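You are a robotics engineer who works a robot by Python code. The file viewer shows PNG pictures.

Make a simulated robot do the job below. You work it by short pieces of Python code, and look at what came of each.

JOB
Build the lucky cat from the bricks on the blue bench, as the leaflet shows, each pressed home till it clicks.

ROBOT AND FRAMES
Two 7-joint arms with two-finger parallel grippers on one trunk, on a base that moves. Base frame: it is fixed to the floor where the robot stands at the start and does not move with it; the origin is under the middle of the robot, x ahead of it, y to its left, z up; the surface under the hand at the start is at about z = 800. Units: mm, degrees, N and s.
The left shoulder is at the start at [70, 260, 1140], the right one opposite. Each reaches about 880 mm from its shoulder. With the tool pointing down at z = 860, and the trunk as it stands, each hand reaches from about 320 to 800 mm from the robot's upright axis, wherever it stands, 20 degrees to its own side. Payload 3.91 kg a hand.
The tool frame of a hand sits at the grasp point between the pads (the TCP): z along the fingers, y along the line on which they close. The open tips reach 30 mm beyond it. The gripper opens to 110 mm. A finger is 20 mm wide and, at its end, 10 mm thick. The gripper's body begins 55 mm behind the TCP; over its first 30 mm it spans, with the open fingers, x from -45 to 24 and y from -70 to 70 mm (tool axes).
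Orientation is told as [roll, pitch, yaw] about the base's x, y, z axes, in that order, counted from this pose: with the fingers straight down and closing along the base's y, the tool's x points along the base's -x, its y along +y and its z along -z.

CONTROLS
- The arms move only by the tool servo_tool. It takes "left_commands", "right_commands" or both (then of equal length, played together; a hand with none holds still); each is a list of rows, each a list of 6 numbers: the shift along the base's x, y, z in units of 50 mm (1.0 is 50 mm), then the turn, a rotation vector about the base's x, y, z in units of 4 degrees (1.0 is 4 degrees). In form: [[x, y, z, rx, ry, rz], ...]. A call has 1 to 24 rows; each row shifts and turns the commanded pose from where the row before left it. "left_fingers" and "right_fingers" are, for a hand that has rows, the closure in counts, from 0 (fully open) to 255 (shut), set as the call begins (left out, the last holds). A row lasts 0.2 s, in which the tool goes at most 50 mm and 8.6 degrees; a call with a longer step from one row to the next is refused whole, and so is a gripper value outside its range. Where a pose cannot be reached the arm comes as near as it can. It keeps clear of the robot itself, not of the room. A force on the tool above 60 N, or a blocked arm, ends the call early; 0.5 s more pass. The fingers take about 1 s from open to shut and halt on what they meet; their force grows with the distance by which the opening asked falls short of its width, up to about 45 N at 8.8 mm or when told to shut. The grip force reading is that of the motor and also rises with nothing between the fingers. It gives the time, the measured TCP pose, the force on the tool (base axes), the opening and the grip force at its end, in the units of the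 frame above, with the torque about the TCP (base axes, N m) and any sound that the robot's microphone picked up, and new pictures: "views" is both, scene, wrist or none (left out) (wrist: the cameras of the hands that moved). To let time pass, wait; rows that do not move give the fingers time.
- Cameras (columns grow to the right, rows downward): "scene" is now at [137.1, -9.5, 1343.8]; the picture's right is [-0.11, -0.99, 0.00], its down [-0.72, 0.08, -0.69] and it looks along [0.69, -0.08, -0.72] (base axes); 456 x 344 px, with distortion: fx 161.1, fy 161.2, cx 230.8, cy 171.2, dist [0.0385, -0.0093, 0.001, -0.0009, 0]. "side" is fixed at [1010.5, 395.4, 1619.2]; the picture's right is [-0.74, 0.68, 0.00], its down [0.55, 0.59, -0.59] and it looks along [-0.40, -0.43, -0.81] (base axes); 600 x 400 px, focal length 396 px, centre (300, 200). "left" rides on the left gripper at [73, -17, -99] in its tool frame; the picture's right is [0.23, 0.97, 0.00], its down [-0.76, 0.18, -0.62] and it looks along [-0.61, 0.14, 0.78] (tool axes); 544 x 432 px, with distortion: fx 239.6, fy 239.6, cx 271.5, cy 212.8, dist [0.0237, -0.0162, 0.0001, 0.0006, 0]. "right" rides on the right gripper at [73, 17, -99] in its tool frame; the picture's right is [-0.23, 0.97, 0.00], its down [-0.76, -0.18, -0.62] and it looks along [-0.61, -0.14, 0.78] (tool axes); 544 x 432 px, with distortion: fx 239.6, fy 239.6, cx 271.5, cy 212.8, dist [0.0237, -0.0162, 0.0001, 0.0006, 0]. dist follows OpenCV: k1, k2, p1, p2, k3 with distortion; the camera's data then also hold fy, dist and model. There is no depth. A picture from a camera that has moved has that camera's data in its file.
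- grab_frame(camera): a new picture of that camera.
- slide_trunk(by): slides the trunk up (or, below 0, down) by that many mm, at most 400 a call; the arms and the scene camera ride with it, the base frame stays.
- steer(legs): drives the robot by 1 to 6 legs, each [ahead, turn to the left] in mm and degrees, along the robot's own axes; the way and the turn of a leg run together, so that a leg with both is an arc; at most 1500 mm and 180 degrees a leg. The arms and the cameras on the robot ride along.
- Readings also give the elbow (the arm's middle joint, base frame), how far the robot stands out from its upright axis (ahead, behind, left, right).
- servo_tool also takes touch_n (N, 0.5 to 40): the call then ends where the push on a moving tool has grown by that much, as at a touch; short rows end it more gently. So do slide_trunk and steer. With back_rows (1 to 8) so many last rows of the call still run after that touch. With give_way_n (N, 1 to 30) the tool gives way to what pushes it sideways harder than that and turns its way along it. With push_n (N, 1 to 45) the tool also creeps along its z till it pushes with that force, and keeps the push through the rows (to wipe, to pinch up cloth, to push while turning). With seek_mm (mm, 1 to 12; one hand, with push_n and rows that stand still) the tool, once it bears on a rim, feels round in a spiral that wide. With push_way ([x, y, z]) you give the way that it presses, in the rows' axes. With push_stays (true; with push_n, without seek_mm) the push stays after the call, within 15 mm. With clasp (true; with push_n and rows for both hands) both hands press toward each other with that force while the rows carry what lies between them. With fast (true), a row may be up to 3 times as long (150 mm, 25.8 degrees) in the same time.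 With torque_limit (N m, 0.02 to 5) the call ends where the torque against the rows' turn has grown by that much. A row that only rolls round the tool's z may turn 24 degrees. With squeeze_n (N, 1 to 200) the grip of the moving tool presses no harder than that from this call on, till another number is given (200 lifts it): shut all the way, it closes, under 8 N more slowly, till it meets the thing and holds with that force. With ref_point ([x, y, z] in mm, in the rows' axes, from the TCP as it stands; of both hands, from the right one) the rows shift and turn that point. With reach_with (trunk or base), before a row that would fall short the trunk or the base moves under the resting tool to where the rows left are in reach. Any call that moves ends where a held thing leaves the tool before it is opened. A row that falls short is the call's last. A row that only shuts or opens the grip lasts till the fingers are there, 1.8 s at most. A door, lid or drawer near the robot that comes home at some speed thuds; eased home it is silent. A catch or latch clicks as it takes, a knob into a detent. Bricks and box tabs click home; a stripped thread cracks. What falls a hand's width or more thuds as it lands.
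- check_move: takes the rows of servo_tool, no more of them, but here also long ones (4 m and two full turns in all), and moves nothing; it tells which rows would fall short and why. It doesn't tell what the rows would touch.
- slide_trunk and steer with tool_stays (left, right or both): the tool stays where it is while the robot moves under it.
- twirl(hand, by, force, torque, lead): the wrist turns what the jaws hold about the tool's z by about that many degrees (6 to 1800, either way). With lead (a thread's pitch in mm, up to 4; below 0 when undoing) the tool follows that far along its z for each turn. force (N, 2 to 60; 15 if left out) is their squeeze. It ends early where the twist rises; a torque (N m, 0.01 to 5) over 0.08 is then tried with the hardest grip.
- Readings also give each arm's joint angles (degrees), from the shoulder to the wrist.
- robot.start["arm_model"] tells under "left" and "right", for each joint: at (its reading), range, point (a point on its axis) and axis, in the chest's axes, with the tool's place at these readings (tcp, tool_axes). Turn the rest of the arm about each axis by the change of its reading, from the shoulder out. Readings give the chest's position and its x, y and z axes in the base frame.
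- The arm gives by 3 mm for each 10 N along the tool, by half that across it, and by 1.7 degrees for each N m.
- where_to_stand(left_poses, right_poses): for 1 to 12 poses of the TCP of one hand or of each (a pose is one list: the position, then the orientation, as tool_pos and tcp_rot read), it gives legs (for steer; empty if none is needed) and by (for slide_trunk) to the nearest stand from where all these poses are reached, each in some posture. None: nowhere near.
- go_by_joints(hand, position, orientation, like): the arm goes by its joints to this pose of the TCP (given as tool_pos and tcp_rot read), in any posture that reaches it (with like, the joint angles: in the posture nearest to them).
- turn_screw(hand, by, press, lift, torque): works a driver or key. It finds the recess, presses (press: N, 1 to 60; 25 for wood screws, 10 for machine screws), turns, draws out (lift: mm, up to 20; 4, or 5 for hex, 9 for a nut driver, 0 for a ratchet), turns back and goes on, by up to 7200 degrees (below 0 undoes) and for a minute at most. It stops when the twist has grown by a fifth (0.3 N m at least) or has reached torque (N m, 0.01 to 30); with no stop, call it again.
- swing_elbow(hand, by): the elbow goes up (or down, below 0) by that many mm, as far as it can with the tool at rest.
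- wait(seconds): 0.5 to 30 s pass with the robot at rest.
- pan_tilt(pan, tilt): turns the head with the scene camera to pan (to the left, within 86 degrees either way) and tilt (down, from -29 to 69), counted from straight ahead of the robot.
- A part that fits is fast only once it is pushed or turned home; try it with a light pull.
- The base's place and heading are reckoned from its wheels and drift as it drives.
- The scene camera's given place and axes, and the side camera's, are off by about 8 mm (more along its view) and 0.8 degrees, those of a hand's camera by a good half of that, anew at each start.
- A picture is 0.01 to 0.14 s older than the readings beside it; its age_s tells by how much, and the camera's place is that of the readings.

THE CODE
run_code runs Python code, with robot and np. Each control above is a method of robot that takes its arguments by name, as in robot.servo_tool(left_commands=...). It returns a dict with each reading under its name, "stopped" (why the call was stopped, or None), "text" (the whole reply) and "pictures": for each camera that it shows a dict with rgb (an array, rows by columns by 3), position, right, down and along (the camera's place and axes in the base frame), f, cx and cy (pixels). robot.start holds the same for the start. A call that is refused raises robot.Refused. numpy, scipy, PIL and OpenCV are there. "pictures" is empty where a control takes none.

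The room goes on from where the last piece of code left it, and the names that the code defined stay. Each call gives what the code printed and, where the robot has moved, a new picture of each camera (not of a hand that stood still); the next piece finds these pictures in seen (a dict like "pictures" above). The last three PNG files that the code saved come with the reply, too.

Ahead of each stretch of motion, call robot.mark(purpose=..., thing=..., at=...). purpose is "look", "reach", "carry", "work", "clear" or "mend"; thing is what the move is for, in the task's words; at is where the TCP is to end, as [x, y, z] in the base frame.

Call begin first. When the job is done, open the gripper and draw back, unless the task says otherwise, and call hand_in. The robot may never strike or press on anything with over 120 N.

Request:
begin()

```text
The code runs in /workdir/runs/start0.
time_s: 0.0
left_tool_pos: [565.3, 285.4, 1055.3]
left_tcp_rot: [0.0, 0.0, 0.0]
left_ft_force: [0.5, -1.0, 1.0]
left_moment: [0.01, 0.02, -0.01]
left_gripper_width: 109.9
left_gripper_force: 0.0
left_joint angles: [123.9, 29.3, -116.2, 87.0, -83.6, 29.5, 142.5]
left_elbow: [362.0, 422.9, 1319.4]
right_tool_pos: [369.8, -112.8, 1122.0]
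right_tcp_rot: [-0.1, 0.0, 0.0]
right_ft_force: [0.5, 0.0, 0.9]
right_moment: [-0.02, 0.01, -0.01]
right_gripper_width: 109.7
right_gripper_force: 0.1
right_joint angles: [128.5, 20.0, -84.4, 123.7, -83.6, 40.3, -162.1]
right_elbow: [354.0, -359.9, 1367.8]
trunk travel left (down, up): [-650.0, 290.0]
robot x, y, heading: [-4.0, 0.7, 0.0]
stands out: [619.0, 284.0, 503.0, 425.0]
chest position: [0.5, 0.7, 1140.5]
chest axes: [[1.0, 0.0, -0.0002], [0.0, 1.0, -0.0001], [0.0002, 0.0001, 1.0]]
head pan, tilt: [-6.3, 46.4]
at 0 s; pictures: scene, right, left, side
```

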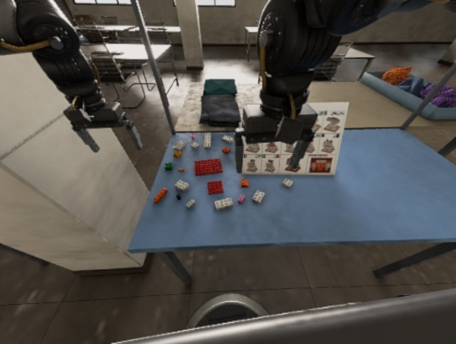

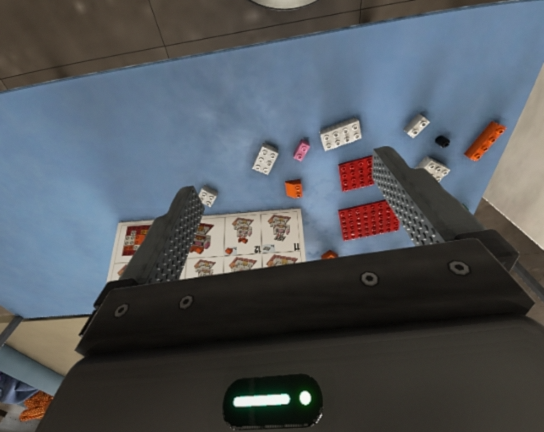

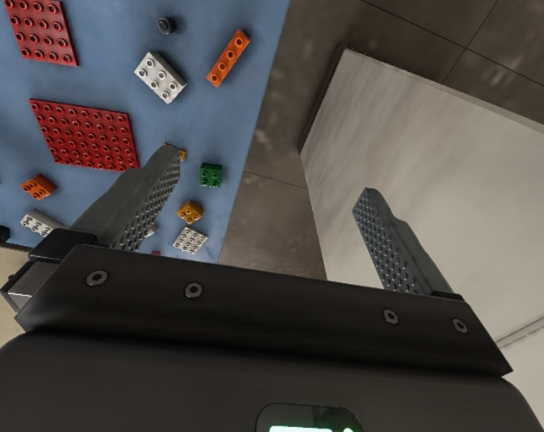

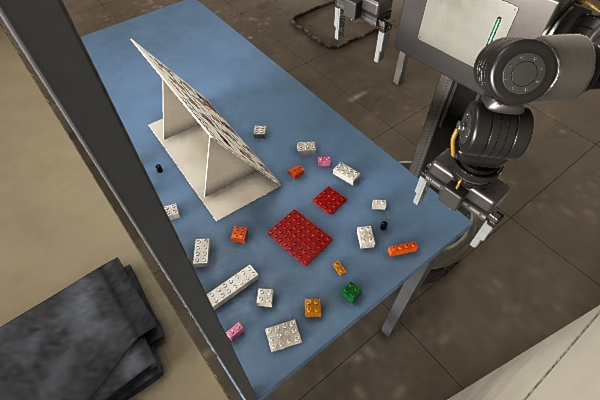

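```python
from PIL import Image
import cv2, os
print(os.getcwd())
print(robot.start.keys())
P=robot.start['pictures']
for k,v in P.items():
    print(k,{kk:(vv if kk!='rgb' else vv.shape) for kk,vv in v.items()})
def save(img,name,box=None,s=3):
    if isinstance(img,dict): img=img['rgb']
    im=Image.fromarray(np.asarray(img).astype(np.uint8))
    if box: im=im.crop(box)
    im=im.resize((int(im.width*s),int(im.height*s)),Image.LANCZOS)
    im.save(name)
save(P['scene'],'a.png',(130,90,370,250),5)
save(P['side'],'b.png',(120,20,450,380),3)
save(P['right'],'c.png',(90,90,520,300),3)
print(robot.start['arm_model'])
```

```text
/workdir/runs/start0
dict_keys(['stopped', 'text', 'time_s', 'left_tool_pos', 'left_tcp_rot', 'left_ft_force', 'left_moment', 'left_gripper_width', 'left_gripper_force', 'left_joint angles', 'left_elbow', 'right_tool_pos', 'right_tcp_rot', 'right_ft_force', 'right_moment', 'right_gripper_width', 'right_gripper_force', 'right_joint angles', 'right_elbow', 'trunk travel left (down, up)', 'robot x, y, heading', 'stands out', 'chest position', 'chest axes', 'head pan, tilt', 'pictures', 'arm_model'])
scene {'position': array([ 137.1,   -9.5, 1343.8]), 'right': array([-1.095e-01, -9.940e-01,  1.000e-04]), 'down': array([-0.72  ,  0.0792, -0.6895]), 'along': array([ 0.6853, -0.0755, -0.7243]), 'f': 161.1, 'cx': 230.8, 'cy': 171.2, 'fy': 161.2, 'dist': array([ 0.0385, -0.0093,  0.001 , -0.0009,  0.    ]), 'model': 'radial', 'age_s': 0.012, 'rgb': (344, 456, 3)}
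right {'position': array([ 298.1,  -96.3, 1220.3]), 'right': array([ 0.228 ,  0.9736, -0.    ]), 'down': array([ 0.7622, -0.1784,  0.6223]), 'along': array([ 0.6059, -0.1418, -0.7828]), 'f': 239.6, 'cx': 271.5, 'cy': 212.8, 'fy': 239.6, 'dist': array([ 0.0237, -0.0162,  0.0001,  0.0006,  0.    ]), 'model': 'radial', 'age_s': 0.037, 'rgb': (432, 544, 3)}
left {'position': array([ 493. ,  269.6, 1153.7]), 'right': array([-2.282e-01,  9.736e-01, -8.000e-04]), 'down': array([0.7612, 0.179 , 0.6233]), 'along': array([ 0.6071,  0.1417, -0.7819]), 'f': 239.6, 'cx': 271.5, 'cy': 212.8, 'fy': 239.6, 'dist': array([ 0.0237, -0.0162,  0.0001,  0.0006,  0.    ]), 'model': 'radial', 'age_s': 0.039, 'rgb': (432, 544, 3)}
side {'position': array([1010.5,  395.4, 1619.2]), 'right': array([-0.7359,  0.6771,  0.    ]), 'down': array([ 0.5469,  0.5944, -0.5896]), 'along': array([-0.3992, -0.4339, -0.8077]), 'f': 396.1, 'cx': 300.0, 'cy': 200.0, 'age_s': 0.027, 'rgb': (400, 600, 3)}
{'left': {'at': [123.89, 29.32, -116.22, 87.01, -83.65, 29.47, 142.53], 'range': [[-66.0, 170.0], [-23.0, 147.0], [-147.0, 147.0], [2.0, 144.0], [-84.0, 84.0], [-115.0, 115.0], [-172.0, 172.0]], 'point': [[69.8, 187.7, 0.1], [69.8, 260.1, 0.1], [152.0, 315.7, 55.3], [362.6, 421.1, 180.4], [534.4, 262.2, 173.3], [564.7, 285.4, 105.8], [564.7, 285.4, 50.8]], 'axis': [[0.0, -1.0, -0.0001], [-0.5577, 0.0, 0.83], [-0.7237, -0.4896, -0.4863], [0.3208, 0.3852, -0.8653], [-0.6909, -0.5297, -0.492], [-0.6084, 0.7936, -0.0001], [-0.0002, 0.0, 1.0]], 'slides': [False, False, False, False, False, False, False], 'tcp': [564.7, 285.4, -84.2], 'tool_axes': [[-1.0, 0.0, -0.0002], [0.0, 1.0, 0.0], [0.0002, 0.0, -1.0]]}, 'right': {'at': [128.48, 20.02, -84.38, 123.72, -83.65, 40.28, -162.09], 'range': [[-66.0, 170.0], [-23.0, 147.0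], [-147.0, 147.0], [2.0, 144.0], [-84.0, 84.0], [-115.0, 115.0], [-172.0, 172.0]], 'point': [[69.8, -187.9, 0.1], [69.8, -260.2, 0.1], [153.3, -299.1, 66.5], [354.5, -360.8, 230.3], [321.9, -128.9, 230.8], [369.6, -113.5, 171.6], [369.7, -113.5, 116.6]], 'axis': [[0.0, -1.0, -0.0001], [0.6224, 0.0, -0.7827], [0.7354, -0.3424, 0.5847], [-0.6457, -0.0921, 0.7581], [0.7259, 0.2342, 0.6467], [-0.3071, 0.9517, 0.0], [0.0002, 0.0001, -1.0]], 'slides': [False, False, False, False, False, False, False], 'tcp': [369.7, -113.5, -18.4], 'tool_axes': [[-1.0, 0.0005, -0.0002], [0.0005, 1.0, 0.0001], [0.0002, 0.0001, -1.0]]}}
at 0 s; pictures: a.png, b.png, c.png
```

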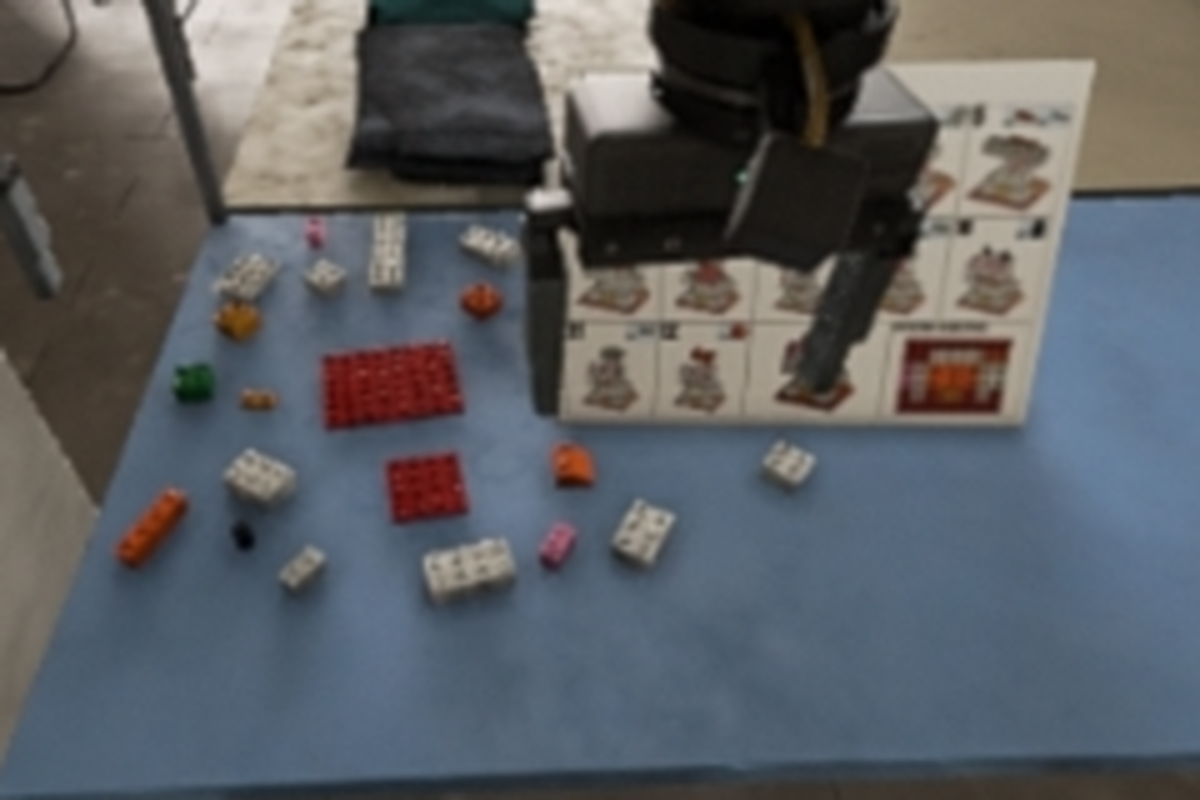

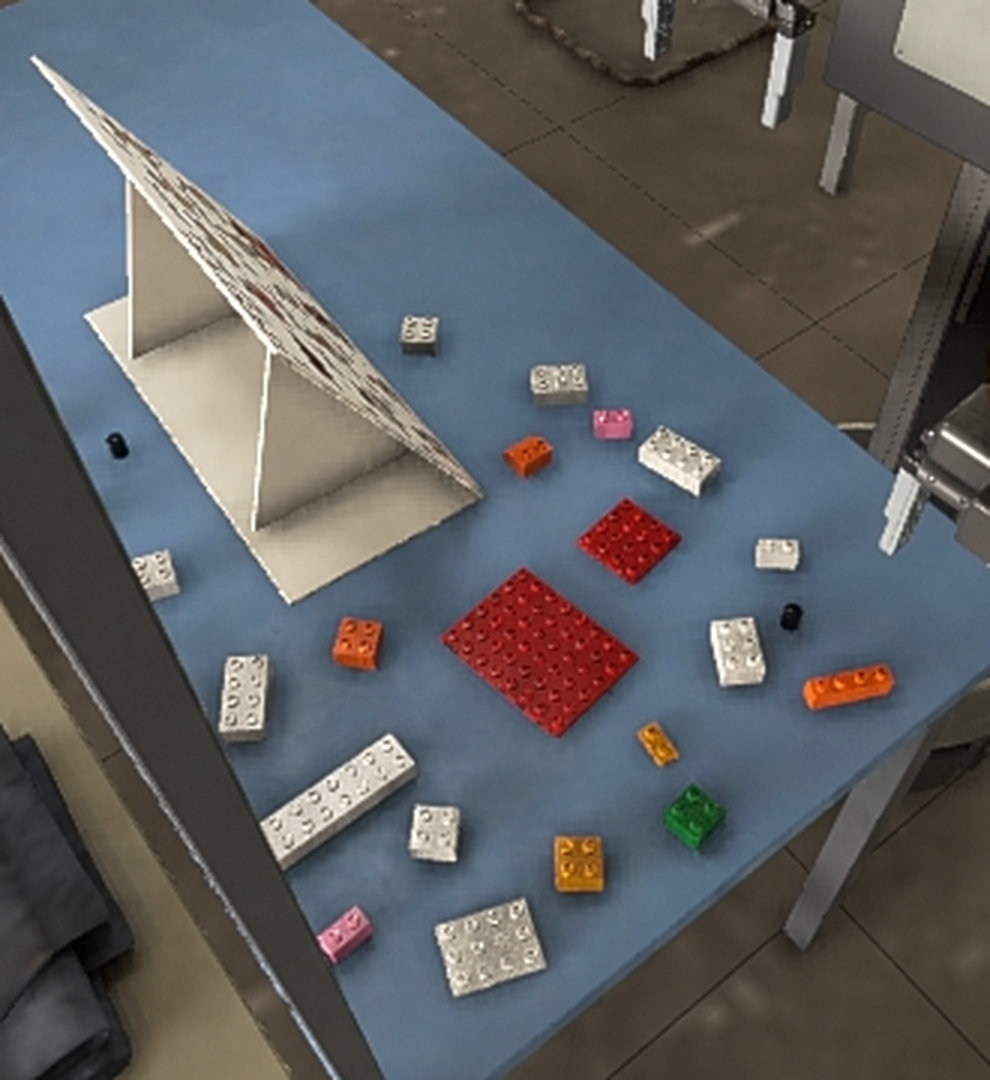

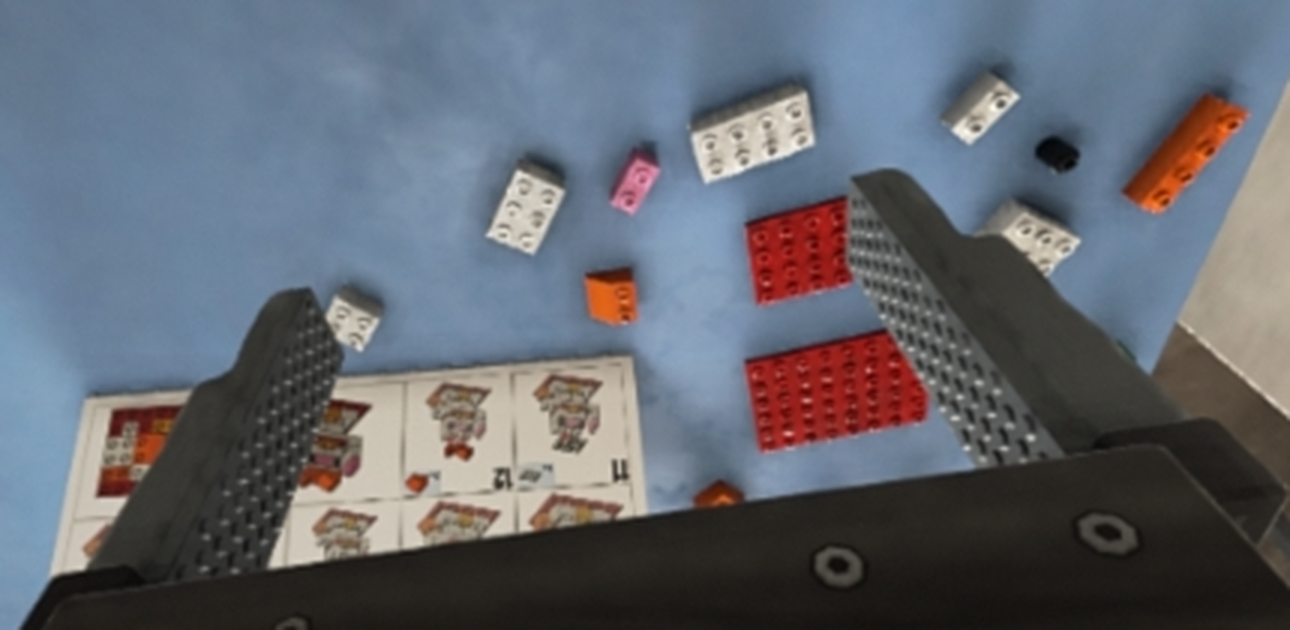

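```python
from scipy.spatial.transform import Rotation as Rot
np.set_printoptions(precision=2,suppress=True,linewidth=150)
def K(c): return np.array([[c['f'],0,c['cx']],[0,c.get('fy',c['f']),c['cy']],[0,0,1.]])
def D(c): return np.array(c.get('dist',np.zeros(5)),float)
def Rc(c): return np.array([c['right'],c['down'],c['along']],float)
def ray(c,uv):
    uv=np.atleast_2d(np.array(uv,float))
    n=cv2.undistortPoints(uv.reshape(-1,1,2),K(c),D(c)).reshape(-1,2)
    d=np.c_[n,np.ones(len(n))]@Rc(c)
    return d/np.linalg.norm(d,axis=1)[:,None]
def bp(c,uv,z):
    d=ray(c,uv); p=np.array(c['position'],float)
    t=(z-p[2])/d[:,2]
    r=p+d*t[:,None]
    return r[0] if np.ndim(uv)==1 else r
def proj(c,X):
    X2=np.atleast_2d(np.array(X,float))
    Y=(X2-np.array(c['position']))@Rc(c).T
    uv,_=cv2.projectPoints(Y,np.zeros(3),np.zeros(3),K(c),D(c))
    uv=uv.reshape(-1,2)
    return uv[0] if np.ndim(X)==1 else uv
def tri(obs):
    A=np.zeros((3,3));b=np.zeros(3)
    for c,uv in obs:
        d=ray(c,uv)[0];M=np.eye(3)-np.outer(d,d);A+=M;b+=M@np.array(c['position'])
    X=np.linalg.solve(A,b)
    return X,[np.round(proj(c,X)-np.array(uv),1) for c,uv in obs]
S=P['side'];C=P['scene'];R_=P['right'];L_=P['left']
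sd=lambda x,y:(120+x/3-.33,20+y/3-.33)
sc=lambda x,y:(130+x/5-.4,90+y/5-.4)
rr=lambda x,y:(90+x/3-.33,90+y/3-.33)
print('leaflet BL',tri([(S,sd(483,494)),(C,sc(560,420)),(R_,rr(632,356))]))
print('leaflet TR',tri([(S,sd(33,57)),(C,sc(1095,60))]))
print('leaflet BR',tri([(C,sc(1026,424)),(R_,rr(86,397))]))
print('leaflet TL', bp(S,sd(273,349),1020))
print('plate', tri([(S,sd(524,568)),(C,sc(465,412)),(R_,rr(746,361))]))
print('plate', tri([(S,sd(443,637)),(C,sc(452,343)),(R_,rr(761,451))]))
print('plate', tri([(S,sd(637,657)),(C,sc(325,428)),(L_,(131,115))]))
print('plate', tri([(S,sd(558,735)),(C,sc(321,356)),(L_,(139,169))]))
for nm,xy in dict(w22a=(419,330),w23a=(559,380),pink1=(613,420),w24a=(680,457),oslope=(528,455),r44=(629,540),w12=(777,550),blk1=(791,613),w23b=(737,648),o14=(849,683),y12p=(657,743),g22=(694,812),y22=(579,858),w34=(490,945),w22b=(435,828),pink2=(345,930),w28=(335,800),w24b=(245,692),o22=(358,638),w22c=(150,570),blk2=(118,441)).items():
    print(nm,bp(S,sd(*xy),815))
```

```text
leaflet BL (array([ 615.56, -108.6 ,  814.87]), [array([-0.2, -0.3]), array([-0.5,  0.4]), array([-0.5,  0.6])])
leaflet TR (array([ 715.1, -531.7, 1071.8]), [array([0.4, 0.9]), array([ 0.5, -0.5])])
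leaflet BR (array([ 553.43, -497.53,  829.28]), [array([-0.9,  0.7]), array([-1.6,  1.5])])
leaflet TL [ 740.02 -178.73 1020.  ]
plate (array([640.25, -27.88, 811.02]), [array([-0.,  0.]), array([ 0.1, -0. ]), array([ 0.2, -0. ])])
plate (array([733.15, -21.77, 812.57]), [array([-0.2, -0.1]), array([0., 0.]), array([ 0.3, -0.1])])
plate (array([634.68,  99.34, 811.34]), [array([0.4, 1.7]), array([-0.4, -0.1]), array([-4.3, -1.8])])
plate (array([723.84, 104.79, 812.67]), [array([0.6, 0.2]), array([0.1, 0.6]), array([-1.2,  2.1])])
w22a [ 529.18 -301.2   815.  ]
w23a [ 475.21 -161.67  815.  ]
pink1 [473.25 -92.27 815.  ]
w24a [460.45 -21.07 815.  ]
oslope [ 557.72 -113.71  815.  ]
r44 [558.03  12.59 815.  ]
w12 [474.6  103.38 815.  ]
blk1 [513.84 151.86 815.  ]
w23b [570.15 144.38 815.  ]
o14 [530.09 223.82 815.  ]
y12p [675.62 159.13 815.  ]
g22 [695.34 215.17 815.  ]
y22 [779.79 184.   815.  ]
w34 [865.57 187.31 815.  ]
w22b [839.97  98.53 815.  ]
pink2 [931.11 113.34 815.  ]
w28 [879.57  33.15 815.  ]
w24b [877.11 -84.79 815.  ]
o22 [783.82 -64.7  815.  ]
w22c [ 869.92 -232.8   815.  ]
blk2 [ 816.09 -373.63  815.  ]
at 0 s; pictures: none, as the robot has not moved
```

```python
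R0=np.diag([-1.,1,-1])
def rpy2R(rpy): return Rot.from_euler('xyz',rpy,degrees=True).as_matrix()@R0
def R2rpy(R): return Rot.from_matrix(R@R0.T).as_euler('xyz',degrees=True)
last=dict(robot.start)
def pose(h): return np.array(last[h+'_tool_pos'],float),rpy2R(last[h+'_tcp_rot'])
for h in ('left','right'):
    p,R=pose(h);c=P[h]
    print(h,R.T@(c['position']-p),(Rc(c)@R))
def upd(r):
    for k,v in r.items():
        if k not in('pictures',): last[k]=v
    return r
def mkrows(p0,Rs,wps,step=40,astep=7.5,n=None,ease=True):
    # wps: list of (pos,R); smooth path with rounded corners
    ps=[np.array(p0,float)]+[np.array(w[0],float) for w in wps]; Rr=[Rs]+[w[1] for w in wps]
    seg=[max(np.linalg.norm(ps[i+1]-ps[i])/step,np.degrees(Rot.from_matrix(Rr[i+1]@Rr[i].T).magnitude())/astep,1e-6) for i in range(len(wps))]
    cum=np.r_[0,np.cumsum(seg)];T=cum[-1]
    if n is None: n=int(np.ceil(T))+(1 if (ease and T>2) else 0)
    n=max(n,1)
    w=np.ones(n)
    if ease and n>=4: w[0]=.55;w[-1]=.45
    s=np.cumsum(w)/w.sum()*T
    rows=[];pp=ps[0];RR=Rs
    for t in s:
        i=min(np.searchsorted(cum,t-1e-9)-1,len(seg)-1);i=max(i,0);f=(t-cum[i])/seg[i]
        p=ps[i]+(ps[i+1]-ps[i])*f
        R=Rot.from_rotvec(Rot.from_matrix(Rr[i+1]@Rr[i].T).as_rotvec()*f).as_matrix()@Rr[i]
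        rows.append(list((p-pp)/50)+list(np.degrees(Rot.from_matrix(R@RR.T).as_rotvec())/4));pp=p;RR=R
    return [[float(x) for x in r] for r in rows]
BL=np.array([615.5,-108.6,813]);lu=np.array([-.157,-.988,0]);lu/=np.linalg.norm(lu)
lv=np.array([715.1,-531.7,1071.8])-BL;lv-=lu*(lv@lu);print(np.linalg.norm(lv));lv/=np.linalg.norm(lv);ln=np.cross(lu,lv);print(lu,lv,ln)
def lookpose(u,v,d):
    R=np.c_[-lv,-lu,-ln]
    cam=BL+u*lu+v*lv+d*ln
    return cam-R@np.array([73,17,-99.]),R
p,R=pose('right')
for a in [(200,90,240),(120,180,155),(290,180,155),(290,90,155),(120,90,155),(120,10,155),(290,10,155)]:
    t=lookpose(*a);print(a,t[0],R2rpy(t[1]))
    print(robot.check_move(right_commands=mkrows(p,R,[t]))['text'])
```

```text
left [ 72.3 -15.8 -98.4] [[ 0.23  0.97  0.  ]
 [-0.76  0.18 -0.62]
 [-0.61  0.14  0.78]]
right [ 71.7   16.33 -98.33] [[-0.23  0.97 -0.  ]
 [-0.76 -0.18 -0.62]
 [-0.61 -0.14  0.78]]
306.7985252758341
[-0.16 -0.99  0.  ] [ 0.53 -0.08  0.84] [-0.83  0.13  0.54]
(200, 90, 240) [ 550.43 -317.98 1026.22] [ -0.   -57.52  -9.03]
every row is in reach
(120, 180, 155) [ 681.54 -257.81 1056.49] [ -0.   -57.52  -9.03]
right hand would fall short: row 8, 9 (row 8: joint 3, 7 at its end (1 is at the shoulder); short by 21.0 mm and 3.0 degrees; another posture of the arm reaches the last pose; with reach_with the robot looks for a place from which the rows are in reach)
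(290, 180, 155) [ 654.86 -425.71 1056.49] [ -0.   -57.52  -9.03]
right hand would fall short: row 5, 6, 7, 8, 9, 10, 11, 12 (row 5: joint 3, 7 at its end (1 is at the shoulder); short by 30.0 mm and 4.0 degrees; another posture of the arm reaches the last pose; with reach_with the robot looks for a place from which the rows are in reach)
(290, 90, 155) [ 607.12 -418.12  980.57] [ -0.   -57.52  -9.03]
right hand would fall short: row 6, 7, 8, 9, 10, 11, 12 (row 6: joint 5, 7 at its end (1 is at the shoulder); short by 14.0 mm and 2.0 degrees; another posture of the arm reaches the last pose; with reach_with the robot looks for a place from which the rows are in reach)
(120, 90, 155) [ 633.8  -250.23  980.57] [ -0.   -57.52  -9.03]
every row is in reach
(120, 10, 155) [ 591.37 -243.48  913.09] [ -0.   -57.52  -9.03]
every row is in reach
(290, 10, 155) [ 564.69 -411.38  913.09] [ -0.   -57.52  -9.03]
right hand would fall short: row 8, 9, 10, 11, 12 (row 8: joint 5, 7 at its end (1 is at the shoulder); short by 13.0 mm and 2.0 degrees; another posture of the arm reaches the last pose; with reach_with the robot looks for a place from which the rows are in reach)
at 0 s; pictures: scene, side
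```

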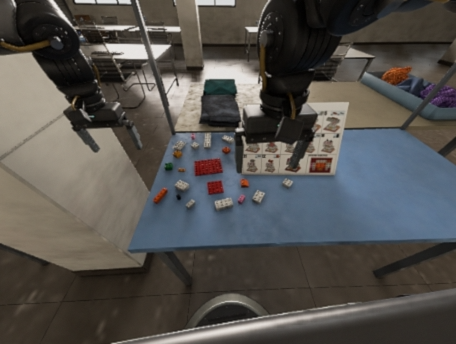

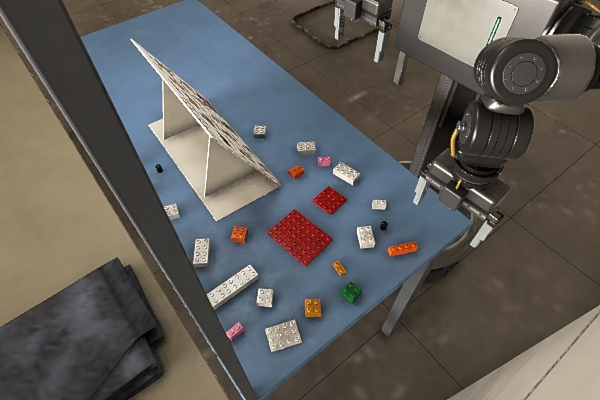

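```python
def move(h,wps,fingers=None,views=None,step=40,astep=7.5,n=None,ease=True,check=True,**kw):
    p,R=pose(h)
    rows=mkrows(p,R,wps,step,astep,n,ease)
    r=None
    for i in range(0,len(rows),24):
        a={h+'_commands':rows[i:i+24]}
        if check:
            t=robot.check_move(**a)['text']
            if 'every row is in reach' not in t:
                print('CHECK:',t); raise RuntimeError('reach')
        if fingers is not None: a[h+'_fingers']=int(round(fingers))
        if views and i+24>=len(rows): a['views']=views
        r=upd(robot.servo_tool(**a,**kw))
        if r['stopped']: print('STOPPED',r['stopped']);break
    return r
def st(h):
    print(h,'t',last['time_s'],'pos',last[h+'_tool_pos'],'rot',last[h+'_tcp_rot'],'F',last[h+'_ft_force'],'M',last[h+'_moment'],'w',last[h+'_gripper_width'],'gf',last[h+'_gripper_force'],'q',last[h+'_joint angles'])
def grab(cam,n=1):
    acc=None
    for i in range(n):
        r=robot.grab_frame(camera=cam);c=r['pictures'][cam]
        acc=c['rgb'].astype(float) if acc is None else acc+c['rgb']
    c=dict(c);c['rgb']=np.clip(acc/n+.5,0,255).astype(np.uint8);c['rgbf']=acc/n
    return c
t=lookpose(200,45,230)
robot.mark(purpose='look',thing='leaflet',at=[float(x) for x in t[0]])
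r=move('right',[t]);print(r['text'])
lf0=grab('right',6)
save(np.rot90(lf0['rgb'],2),'a.png',None,2.5)
```

```text
time_s: 2.5
left_tool_pos: [565.2, 285.7, 1055.2]
left_tcp_rot: [0.0, 0.0, 0.0]
left_ft_force: [-0.1, 1.0, -0.6]
left_moment: [0.01, 0.0, -0.02]
left_gripper_width: 109.9
left_gripper_force: 0.0
left_joint angles: [124.0, 29.3, -116.2, 86.9, -83.7, 29.6, 142.4]
left_elbow: [362.0, 422.9, 1319.4]
right_tool_pos: [534.7, -316.2, 983.0]
right_tcp_rot: [0.3, -57.6, -9.1]
right_ft_force: [-0.2, 0.7, 0.6]
right_moment: [0.0, -0.03, 0.0]
right_gripper_width: 109.7
right_gripper_force: 0.1
right_joint angles: [122.5, 34.9, -135.0, 138.8, -72.6, -55.4, -158.1]
right_elbow: [352.6, -461.1, 1294.4]
right joints allow a turn about the tool's z of: [330.0, -10.0]
trunk travel left (down, up): [-650.0, 290.0]
robot x, y, heading: [-4.0, 0.7, 0.0]
stands out: [619.0, 284.0, 503.0, 539.0]
chest position: [0.2, 0.3, 1139.2]
chest axes: [[1.0, 0.0, 0.0], [0.0, 1.0, -0.0004], [0.0, 0.0004, 1.0]]
head pan, tilt: [-6.3, 46.4]
at 2 s; pictures: scene, right, side, a.png
```

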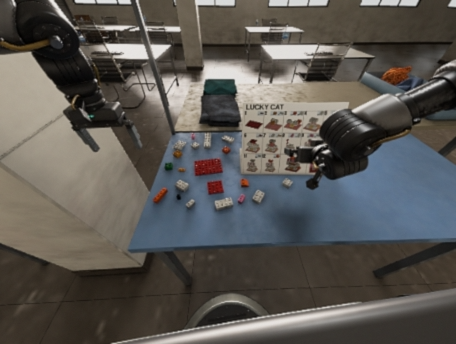

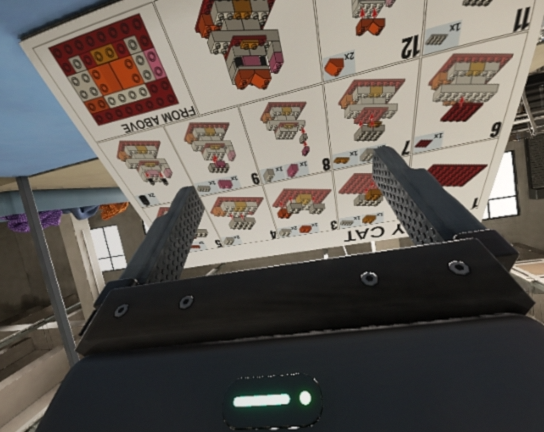

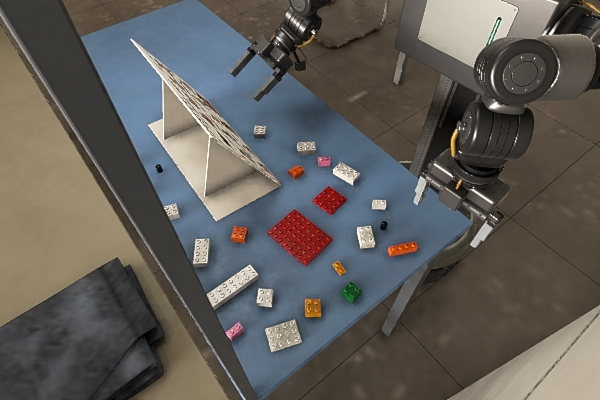

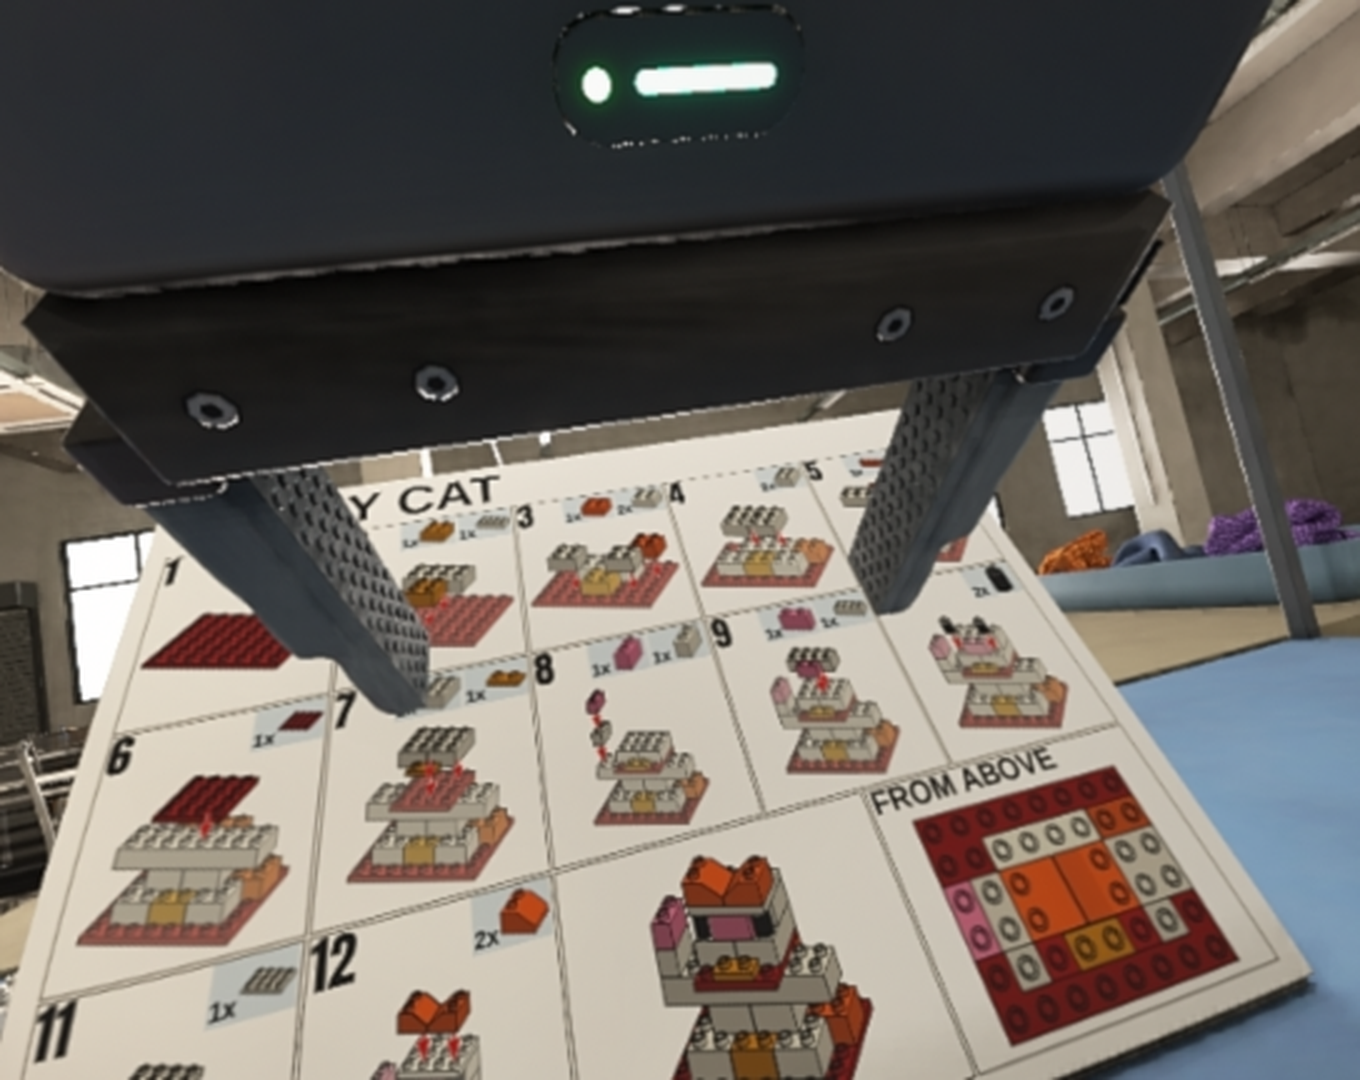

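```python
def rect(c,u0,u1,v0,v1,s=4,O=None,U=None,V=None):
    O=BL if O is None else O;U=lu if U is None else U;V=lv if V is None else V
    us=np.arange(u0,u1,1/s);vs=np.arange(v1,v0,-1/s)
    uu,vv=np.meshgrid(us,vs)
    X=O+uu.reshape(-1,1)*U+vv.reshape(-1,1)*V
    uv=fproj(c,X).reshape(len(vs),len(us),2).astype(np.float32)
    src=c.get('rgbf',c['rgb']).astype(np.float32)
    return np.clip(cv2.remap(src,uv[...,0],uv[...,1],cv2.INTER_LANCZOS4),0,255).astype(np.uint8)
def fproj(c,X):
    Y=(np.asarray(X,float)-np.array(c['position']))@Rc(c).T
    z=np.maximum(Y[...,2],1e-3);x=Y[...,0]/z;y=Y[...,1]/z;k1,k2,p1,p2,k3=D(c)
    r2=np.minimum(x*x+y*y,3.5);f=1+k1*r2+k2*r2*r2
    xd=x*f+2*p1*x*y+p2*(r2+2*x*x);yd=y*f+p1*(r2+2*y*y)+2*p2*x*y
    return np.stack([c['f']*xd+c['cx'],c.get('fy',c['f'])*yd+c['cy']],-1)
ro=lambda x,y:(543-(x/2.5-.3),431-(y/2.5-.3))
print('BR',tri([(C,sc(1026,424)),(R_,rr(86,397)),(lf0,ro(1310,976))]))
print('TR',tri([(S,sd(33,57)),(C,sc(1095,60)),(lf0,ro(915,408))]))
save(rect(lf0,-20,420,-10,320,3),'a.png',None,1)
sc1=grab('scene',6)
save(sc1,'b.png',(150,90,370,220),6)
```

```text
BR (array([ 564.97, -511.99,  813.91]), [array([-0.8,  0.9]), array([-0.7,  1.8]), array([-1.9,  0.5])])
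TR (array([ 716.1 , -537.42, 1066.88]), [array([-0.4,  1.9]), array([1.1, 0.6]), array([1.9, 2.6])])
at 2 s; pictures: a.png, b.png
```

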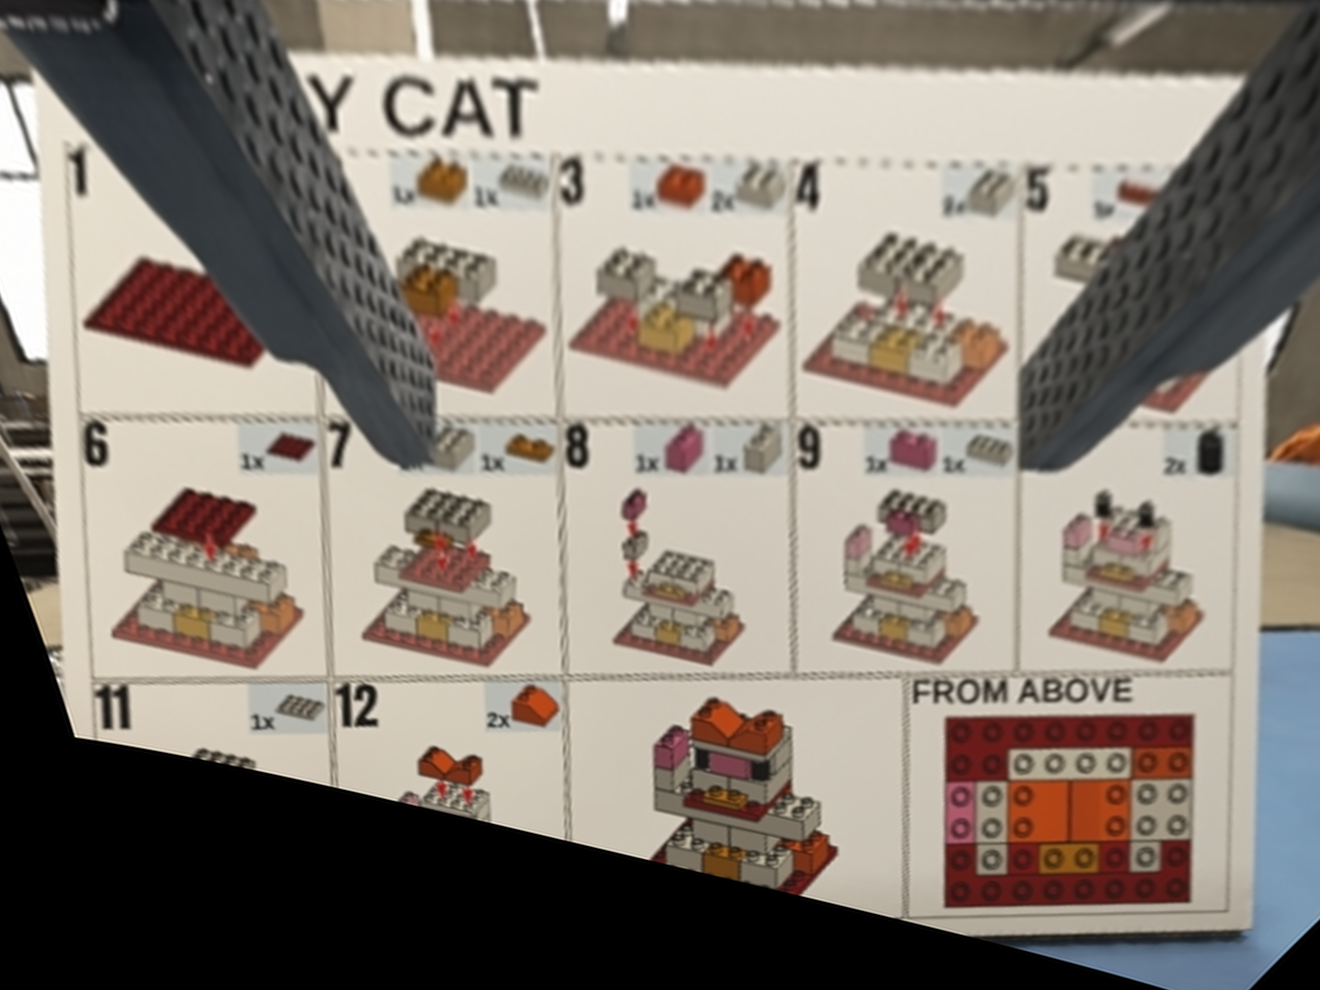

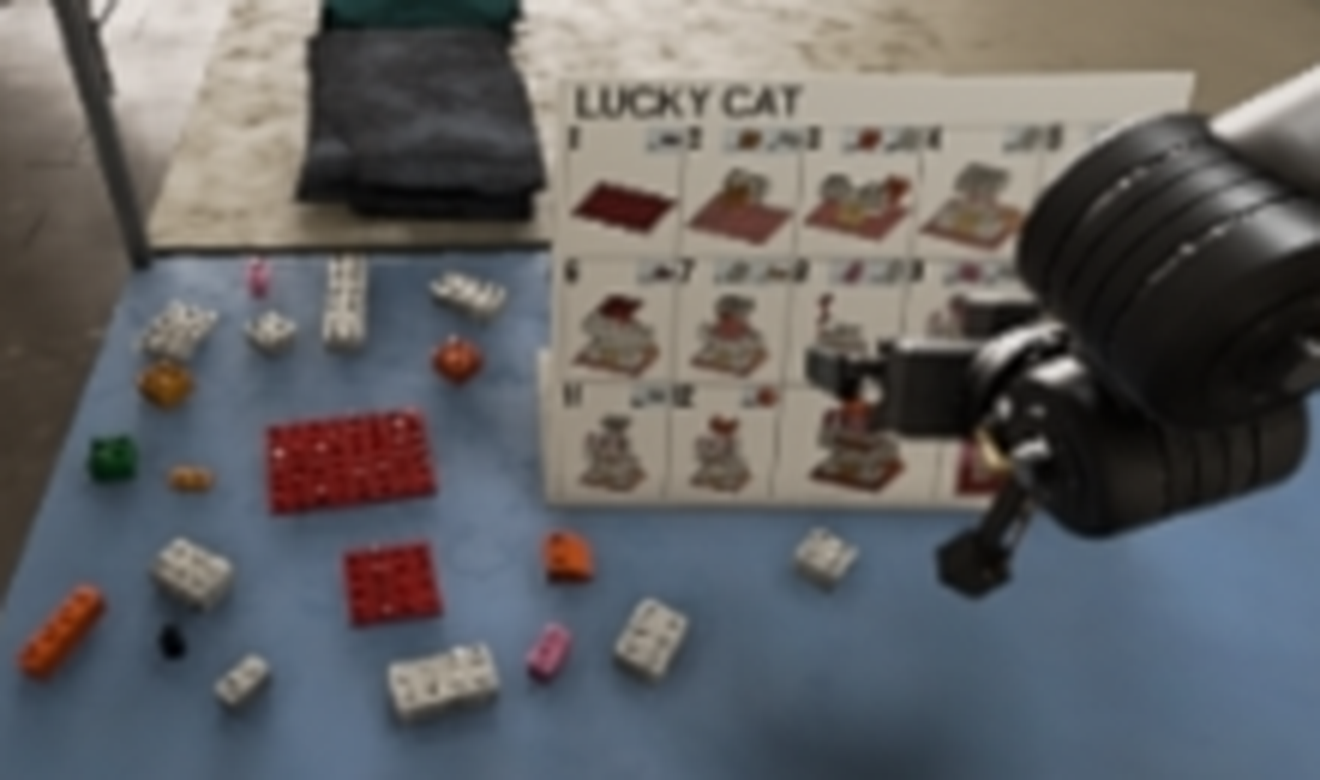

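```python
def lookpose(u,v,d,roll=0,tilt=0):
    R=np.c_[-lv,-lu,-ln]
    R=R@Rot.from_euler('yz',[tilt,roll],degrees=True).as_matrix()
    cam=BL+u*lu+v*lv+d*ln
    return cam-R@np.array([73,17,-99.]),R
def clear(t):
    p,R=t
    pts=np.array([[x,y,30] for x in(-10,10) for y in(-65,65)])
    return np.min((p+pts@R.T-BL)@ln)
p,R=pose('right')
for roll in (0,8,15):
  seq=[(310,90,165),(310,180,165),(135,180,165),(120,90,165)]
  rows=[];pp,RR=p,R
  for a in seq:
    t=lookpose(*a,roll);rw=mkrows(pp,RR,[t],ease=False,step=50);rows+=rw;pp,RR=t
    print(a,len(rows),clear(t))
  print(roll,robot.check_move(right_commands=rows)['text'])
```

```text
(310, 90, 165) 3 36.000000000000064
(310, 180, 165) 5 35.99999999999991
(135, 180, 165) 9 35.99999999999985
(120, 90, 165) 11 36.00000000000001
0 right hand would fall short: row 1, 2, 3, 4, 5 (row 1: joint 5, 7 at its end (1 is at the shoulder); short by 21.0 mm and 0.0 degrees; another posture of the arm reaches the last pose; with reach_with the robot looks for a place from which the rows are in reach)
(310, 90, 165) 3 36.00000000000003
(310, 180, 165) 5 35.99999999999996
(135, 180, 165) 9 35.999999999999915
(120, 90, 165) 11 35.99999999999998
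8 right hand would fall short: row 1, 2, 3, 4, 5 (row 1: joint 7 at its end (1 is at the shoulder); short by 22.0 mm and 1.0 degrees; another posture of the arm reaches the last pose; with reach_with the robot looks for a place from which the rows are in reach)
(310, 90, 165) 3 36.000000000000114
(310, 180, 165) 5 35.99999999999995
(135, 180, 165) 9 35.99999999999992
(120, 90, 165) 11 36.000000000000064
15 right hand would fall short: row 1, 2, 3, 4, 5 (row 1: joint 7 at its end (1 is at the shoulder); short by 21.0 mm and 2.0 degrees; another posture of the arm reaches the last pose; with reach_with the robot looks for a place from which the rows are in reach)
at 2 s; pictures: scene, side
```

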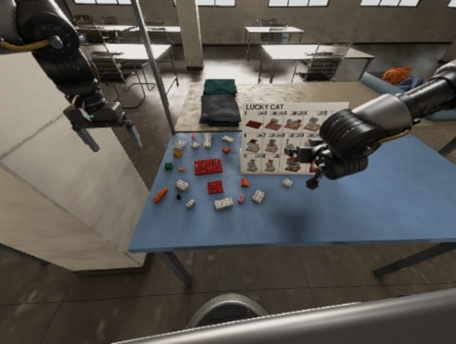

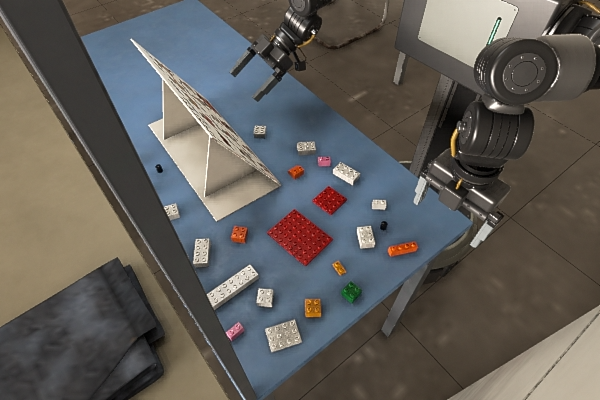

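```python
AM=robot.start['arm_model']
def fk(h,q,chest=None,allpts=False):
    m=AM[h];R=np.eye(3);t=np.zeros(3);pts=[]
    for i in range(7):
        a=np.array(m['axis'][i]);a=a/np.linalg.norm(a);pt=np.array(m['point'][i])
        pts.append(R@pt+t)
        Ri=Rot.from_rotvec(a*np.radians(q[i]-m['at'][i])).as_matrix()
        t=t+R@(pt-Ri@pt);R=R@Ri
    ch=np.array(last['chest position'] if chest is None else chest)
    p=R@np.array(m['tcp'])+t+ch;Rt=R@np.array(m['tool_axes']).T
    if allpts: return p,Rt,np.array(pts)+ch
    return p,Rt
print(fk('right',last['right_joint angles']),pose('right'))
for roll,tilt in [(0,0),(10,0),(20,0),(30,0),(0,10),(15,10),(0,-10),(15,-10),(30,-10)]:
  for a in [(280,90,165),(280,180,165)]:
    t=lookpose(*a,roll,tilt)
    print(roll,tilt,a,R2rpy(t[1]),round(clear(t)),robot.check_move(right_commands=mkrows(p,R,[t]))['text'][:150])
```

```text
(array([ 534.95, -316.25,  984.26]), array([[-0.53,  0.15,  0.84],
       [ 0.09,  0.99, -0.13],
       [-0.84,  0.  , -0.54]])) (array([ 534.7, -316.2,  983. ]), array([[-0.53,  0.15,  0.83],
       [ 0.08,  0.99, -0.13],
       [-0.84,  0.  , -0.54]]))
0 0 (280, 90, 165) [ -0.   -57.52  -9.03] 36 right hand would fall short: row 2, 3, 4 (row 2: joint 7 at its end (1 is at the shoulder); short by 35.0 mm and 0.0 degrees; another posture of the a
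0 0 (280, 180, 165) [ -0.   -57.52  -9.03] 36 right hand would fall short: row 2, 3, 4, 5, 6 (row 2: joint 5, 7 at its end (1 is at the shoulder); short by 22.0 mm and 1.0 degrees; another posture
10 0 (280, 90, 165) [ 15.26 -56.17 -27.21] 36 right hand would fall short: row 2, 3, 4 (row 2: joint 7 at its end (1 is at the shoulder); short by 36.0 mm and 3.0 degrees; another posture of the a
10 0 (280, 180, 165) [ 15.26 -56.17 -27.21] 36 right hand would fall short: row 2, 3, 4, 5, 6 (row 2: joint 7 at its end (1 is at the shoulder); short by 24.0 mm and 1.0 degrees; another posture of
20 0 (280, 90, 165) [ 28.25 -52.44 -43.16] 36 right hand would fall short: row 2, 3, 4, 5 (row 2: joint 7 at its end (1 is at the shoulder); short by 18.0 mm and 3.0 degrees; another posture of th
20 0 (280, 180, 165) [ 28.25 -52.44 -43.16] 36 right hand would fall short: row 2, 3, 4, 5, 6 (row 2: joint 7 at its end (1 is at the shoulder); short by 22.0 mm and 2.0 degrees; another posture of
30 0 (280, 90, 165) [ 38.14 -46.93 -56.1 ] 36 right hand would fall short: row 2, 3, 4, 5 (row 2: joint 7 at its end (1 is at the shoulder); short by 15.0 mm and 3.0 degrees; another posture of th
30 0 (280, 180, 165) [ 38.14 -46.93 -56.1 ] 36 right hand would fall short: row 2, 3, 4, 5, 6 (row 2: joint 5, 7 at its end (1 is at the shoulder); short by 13.0 mm and 2.0 degrees; another posture
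0 10 (280, 90, 165) [  0.   -47.52  -9.03] 24 right hand would fall short: row 2, 3, 4 (row 2: joint 7 at its end (1 is at the shoulder); short by 36.0 mm and 3.0 degrees; another posture of the a
0 10 (280, 180, 165) [  0.   -47.52  -9.03] 24 right hand would fall short: row 2, 3, 4, 5, 6 (row 2: joint 7 at its end (1 is at the shoulder); short by 28.0 mm and 2.0 degrees; another posture of
15 10 (280, 90, 165) [ 18.04 -45.17 -30.22] 24 right hand would fall short: row 2, 3, 4, 5 (row 2: joint 7 at its end (1 is at the shoulder); short by 24.0 mm and 4.0 degrees; another posture of th
15 10 (280, 180, 165) [ 18.04 -45.17 -30.22] 24 right hand would fall short: row 2, 3, 4, 5, 6 (row 2: joint 7 at its end (1 is at the shoulder); short by 27.0 mm and 3.0 degrees; another posture of
0 -10 (280, 90, 165) [  0.   -67.52  -9.03] 49 right hand would fall short: row 2, 3, 4 (row 2: joint 7 at its end (1 is at the shoulder); short by 29.0 mm and 3.0 degrees; another posture of the a
0 -10 (280, 180, 165) [  0.   -67.52  -9.03] 49 right hand would fall short: row 2, 3, 4, 5, 6 (row 2: joint 5, 7 at its end (1 is at the shoulder); short by 21.0 mm and 1.0 degrees; another posture
15 -10 (280, 90, 165) [ 29.4 -63.6 -44. ] 49 right hand would fall short: row 2, 3, 4, 5 (row 2: joint 5, 7 at its end (1 is at the shoulder); short by 9.0 mm and 1.0 degrees; another posture of 
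15 -10 (280, 180, 165) [ 29.4 -63.6 -44. ] 49 right hand would fall short: row 2, 3, 4, 5, 6 (row 2: joint 5, 7 at its end (1 is at the shoulder); short by 12.0 mm and 1.0 degrees; another posture
30 -10 (280, 90, 165) [ 46.37 -54.36 -66.71] 49 right hand would fall short: row 3, 4, 5, 6 (row 3: joint 7 at its end (1 is at the shoulder); short by 16.0 mm and 4.0 degrees; another posture of th
30 -10 (280, 180, 165) [ 46.37 -54.36 -66.71] 49 right hand would fall short: row 3, 4, 5, 6 (row 3: joint 5, 7 at its end (1 is at the shoulder); short by 38.0 mm and 6.0 degrees; another posture of
at 2 s; pictures: scene, side
```

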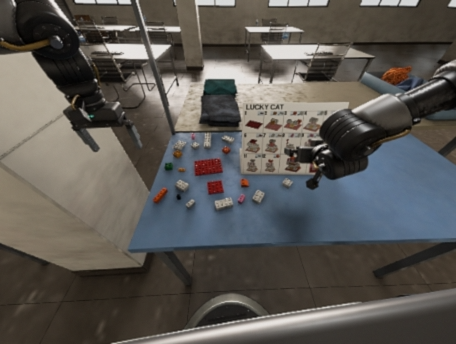

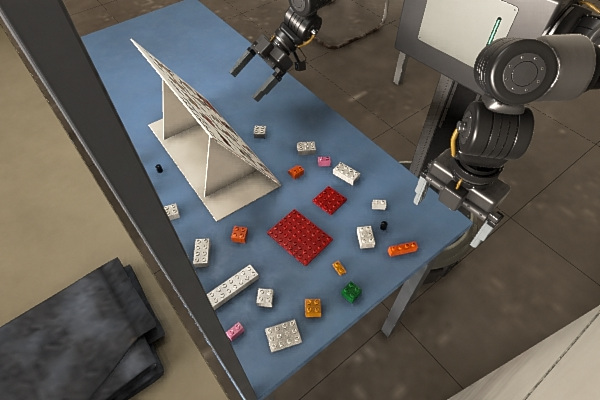

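```python
from scipy.optimize import least_squares
def ik(h,p,R,q0,chest=None,w=0.02,margin=2):
    rg=np.array(AM[h]['range']);lo=rg[:,0]+margin;hi=rg[:,1]-margin
    q0=np.array(q0,float)
    def f(q):
        pp,RR=fk(h,q,chest)
        return np.r_[pp-p,np.degrees(Rot.from_matrix(RR@R.T).as_rotvec())*4,w*(q-q0)]
    s=least_squares(f,np.clip(q0,lo+1e-3,hi-1e-3),bounds=(lo,hi))
    return s.x,np.linalg.norm(s.fun[:6])
rng=np.random.default_rng(0)
for a in [(200,45,230),(300,90,165),(300,180,165),(135,180,165)]:
    t=lookpose(*a);print(a)
    rg=np.array(AM['right']['range'])
    q,e=ik('right',*t,last['right_joint angles']);print('near',q,round(e,1),fk('right',q,allpts=True)[2][3])
    for k in range(8):
        q,e=ik('right',*t,rng.uniform(rg[:,0],rg[:,1]))
        if e<2: print('   ',q,fk('right',q,allpts=True)[2][3])
```

```text
(200, 45, 230)
near [ 122.43   33.96 -135.44  138.74  -73.15  -55.32 -156.73] 0.0 [ 357.01 -453.3  1295.47]
    [ -62.7   142.69   53.4   139.04  -82.    -54.54 -155.54] [ 359.33 -469.48 1267.85]
    [ 117.27   37.35 -126.53  139.02  -82.    -54.53 -155.61] [ 359.25 -469.72 1267.66]
    [ 117.28   37.33 -126.56  139.03  -82.    -54.54 -155.58] [ 359.29 -469.63 1267.73]
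(300, 90, 165)
near [ 125.46   38.83 -145.    125.86  -61.99  -55.17 -170.  ] 57.8 [ 333.89 -483.39 1296.08]
    [ 68.19  65.73 -57.47 118.96 -65.79 -48.24 131.28] [ 242.73 -594.14 1088.13]
    [ 89.99  68.05 -87.55 119.5  -55.15 -46.25 134.52] [ 240.17 -599.33 1140.55]
    [-51.74 121.28  36.46 120.33 -32.5  -43.17 142.07] [ 252.08 -573.76 1251.12]
    [124.04  -4.92 135.45 119.84  47.59 -45.06 170.  ] [ 396.31 -249.18 1333.15]
(300, 180, 165)
near [ 133.2    34.34 -145.    118.3   -61.11  -44.32 -170.  ] 78.7 [ 322.41 -458.77 1341.56]
    [  45.45   14.96    3.66  109.94   42.14 -101.63  -37.26] [ 351.93 -359.46  905.25]
    [ 136.78   51.66 -145.    110.31  -35.94  -29.36  145.57] [ 258.78 -545.73 1303.11]
    [  68.28  -11.48   67.06  106.1   -82.   -107.74   17.69] [ 424.33 -212.54 1011.3 ]
(135, 180, 165)
near [ 133.22   16.71 -145.    111.25  -49.2   -32.77 -170.  ] 22.6 [ 355.21 -351.73 1372.52]
    [102.29  37.25 -88.68 106.19 -81.02 -44.1  162.82] [ 382.51 -464.29 1208.09]
    [-64.   145.    68.72 107.9  -66.92 -38.28 167.61] [ 368.43 -453.3  1272.34]
    [-64.   145.    68.72 107.91 -66.93 -38.29 167.62] [ 368.43 -453.3  1272.34]
    [101.25  37.26 -86.99 106.06 -82.   -44.56 162.46] [ 383.45 -464.41 1203.3 ]
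    [101.29  37.25 -87.05 106.06 -82.   -44.55 162.5 ] [ 383.46 -464.33 1203.48]
at 2 s; pictures: none, as the robot has not moved
```

```python
for roll in (77,):
  seq=[(290,165,165),(215,165,165),(140,165,165),(65,165,165)]
  rows=[];pp,RR=p,R
  for a in seq:
    t=lookpose(*a,roll);rw=mkrows(pp,RR,[t],ease=False,step=50,astep=8.5);rows+=rw;pp,RR=t
    print(a,len(rows),clear(t),t[0],R2rpy(t[1]))
  print(roll,robot.check_move(right_commands=rows)['text'])
for uu in (230,260,290):
  t=lookpose(uu,165,165,77)
  mid=(p+[0,0,20],Rot.from_rotvec(R[:,2]*np.radians(45)).as_matrix()@R)
  print(robot.check_move(right_commands=mkrows(p,R,[t]))['text'])
  print(robot.check_move(right_commands=mkrows(p,R,[(p+(t[0]-p)*.3,mid[1]),t]))['text'])
```

```text
(290, 165, 165) 10 36.00000000000004 [ 590.68 -474.19  987.51] [ 56.84 -10.94 -91.96]
(215, 165, 165) 12 36.000000000000064 [ 602.45 -400.12  987.51] [ 56.84 -10.94 -91.96]
(140, 165, 165) 14 36.00000000000007 [ 614.22 -326.05  987.51] [ 56.84 -10.94 -91.96]
(65, 165, 165) 16 36.000000000000085 [ 625.99 -251.98  987.51] [ 56.84 -10.94 -91.96]
77 every row is in reach
every row is in reach
every row is in reach
every row is in reach
every row is in reach
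every row is in reach
every row is in reach
at 2 s; pictures: scene, side
```

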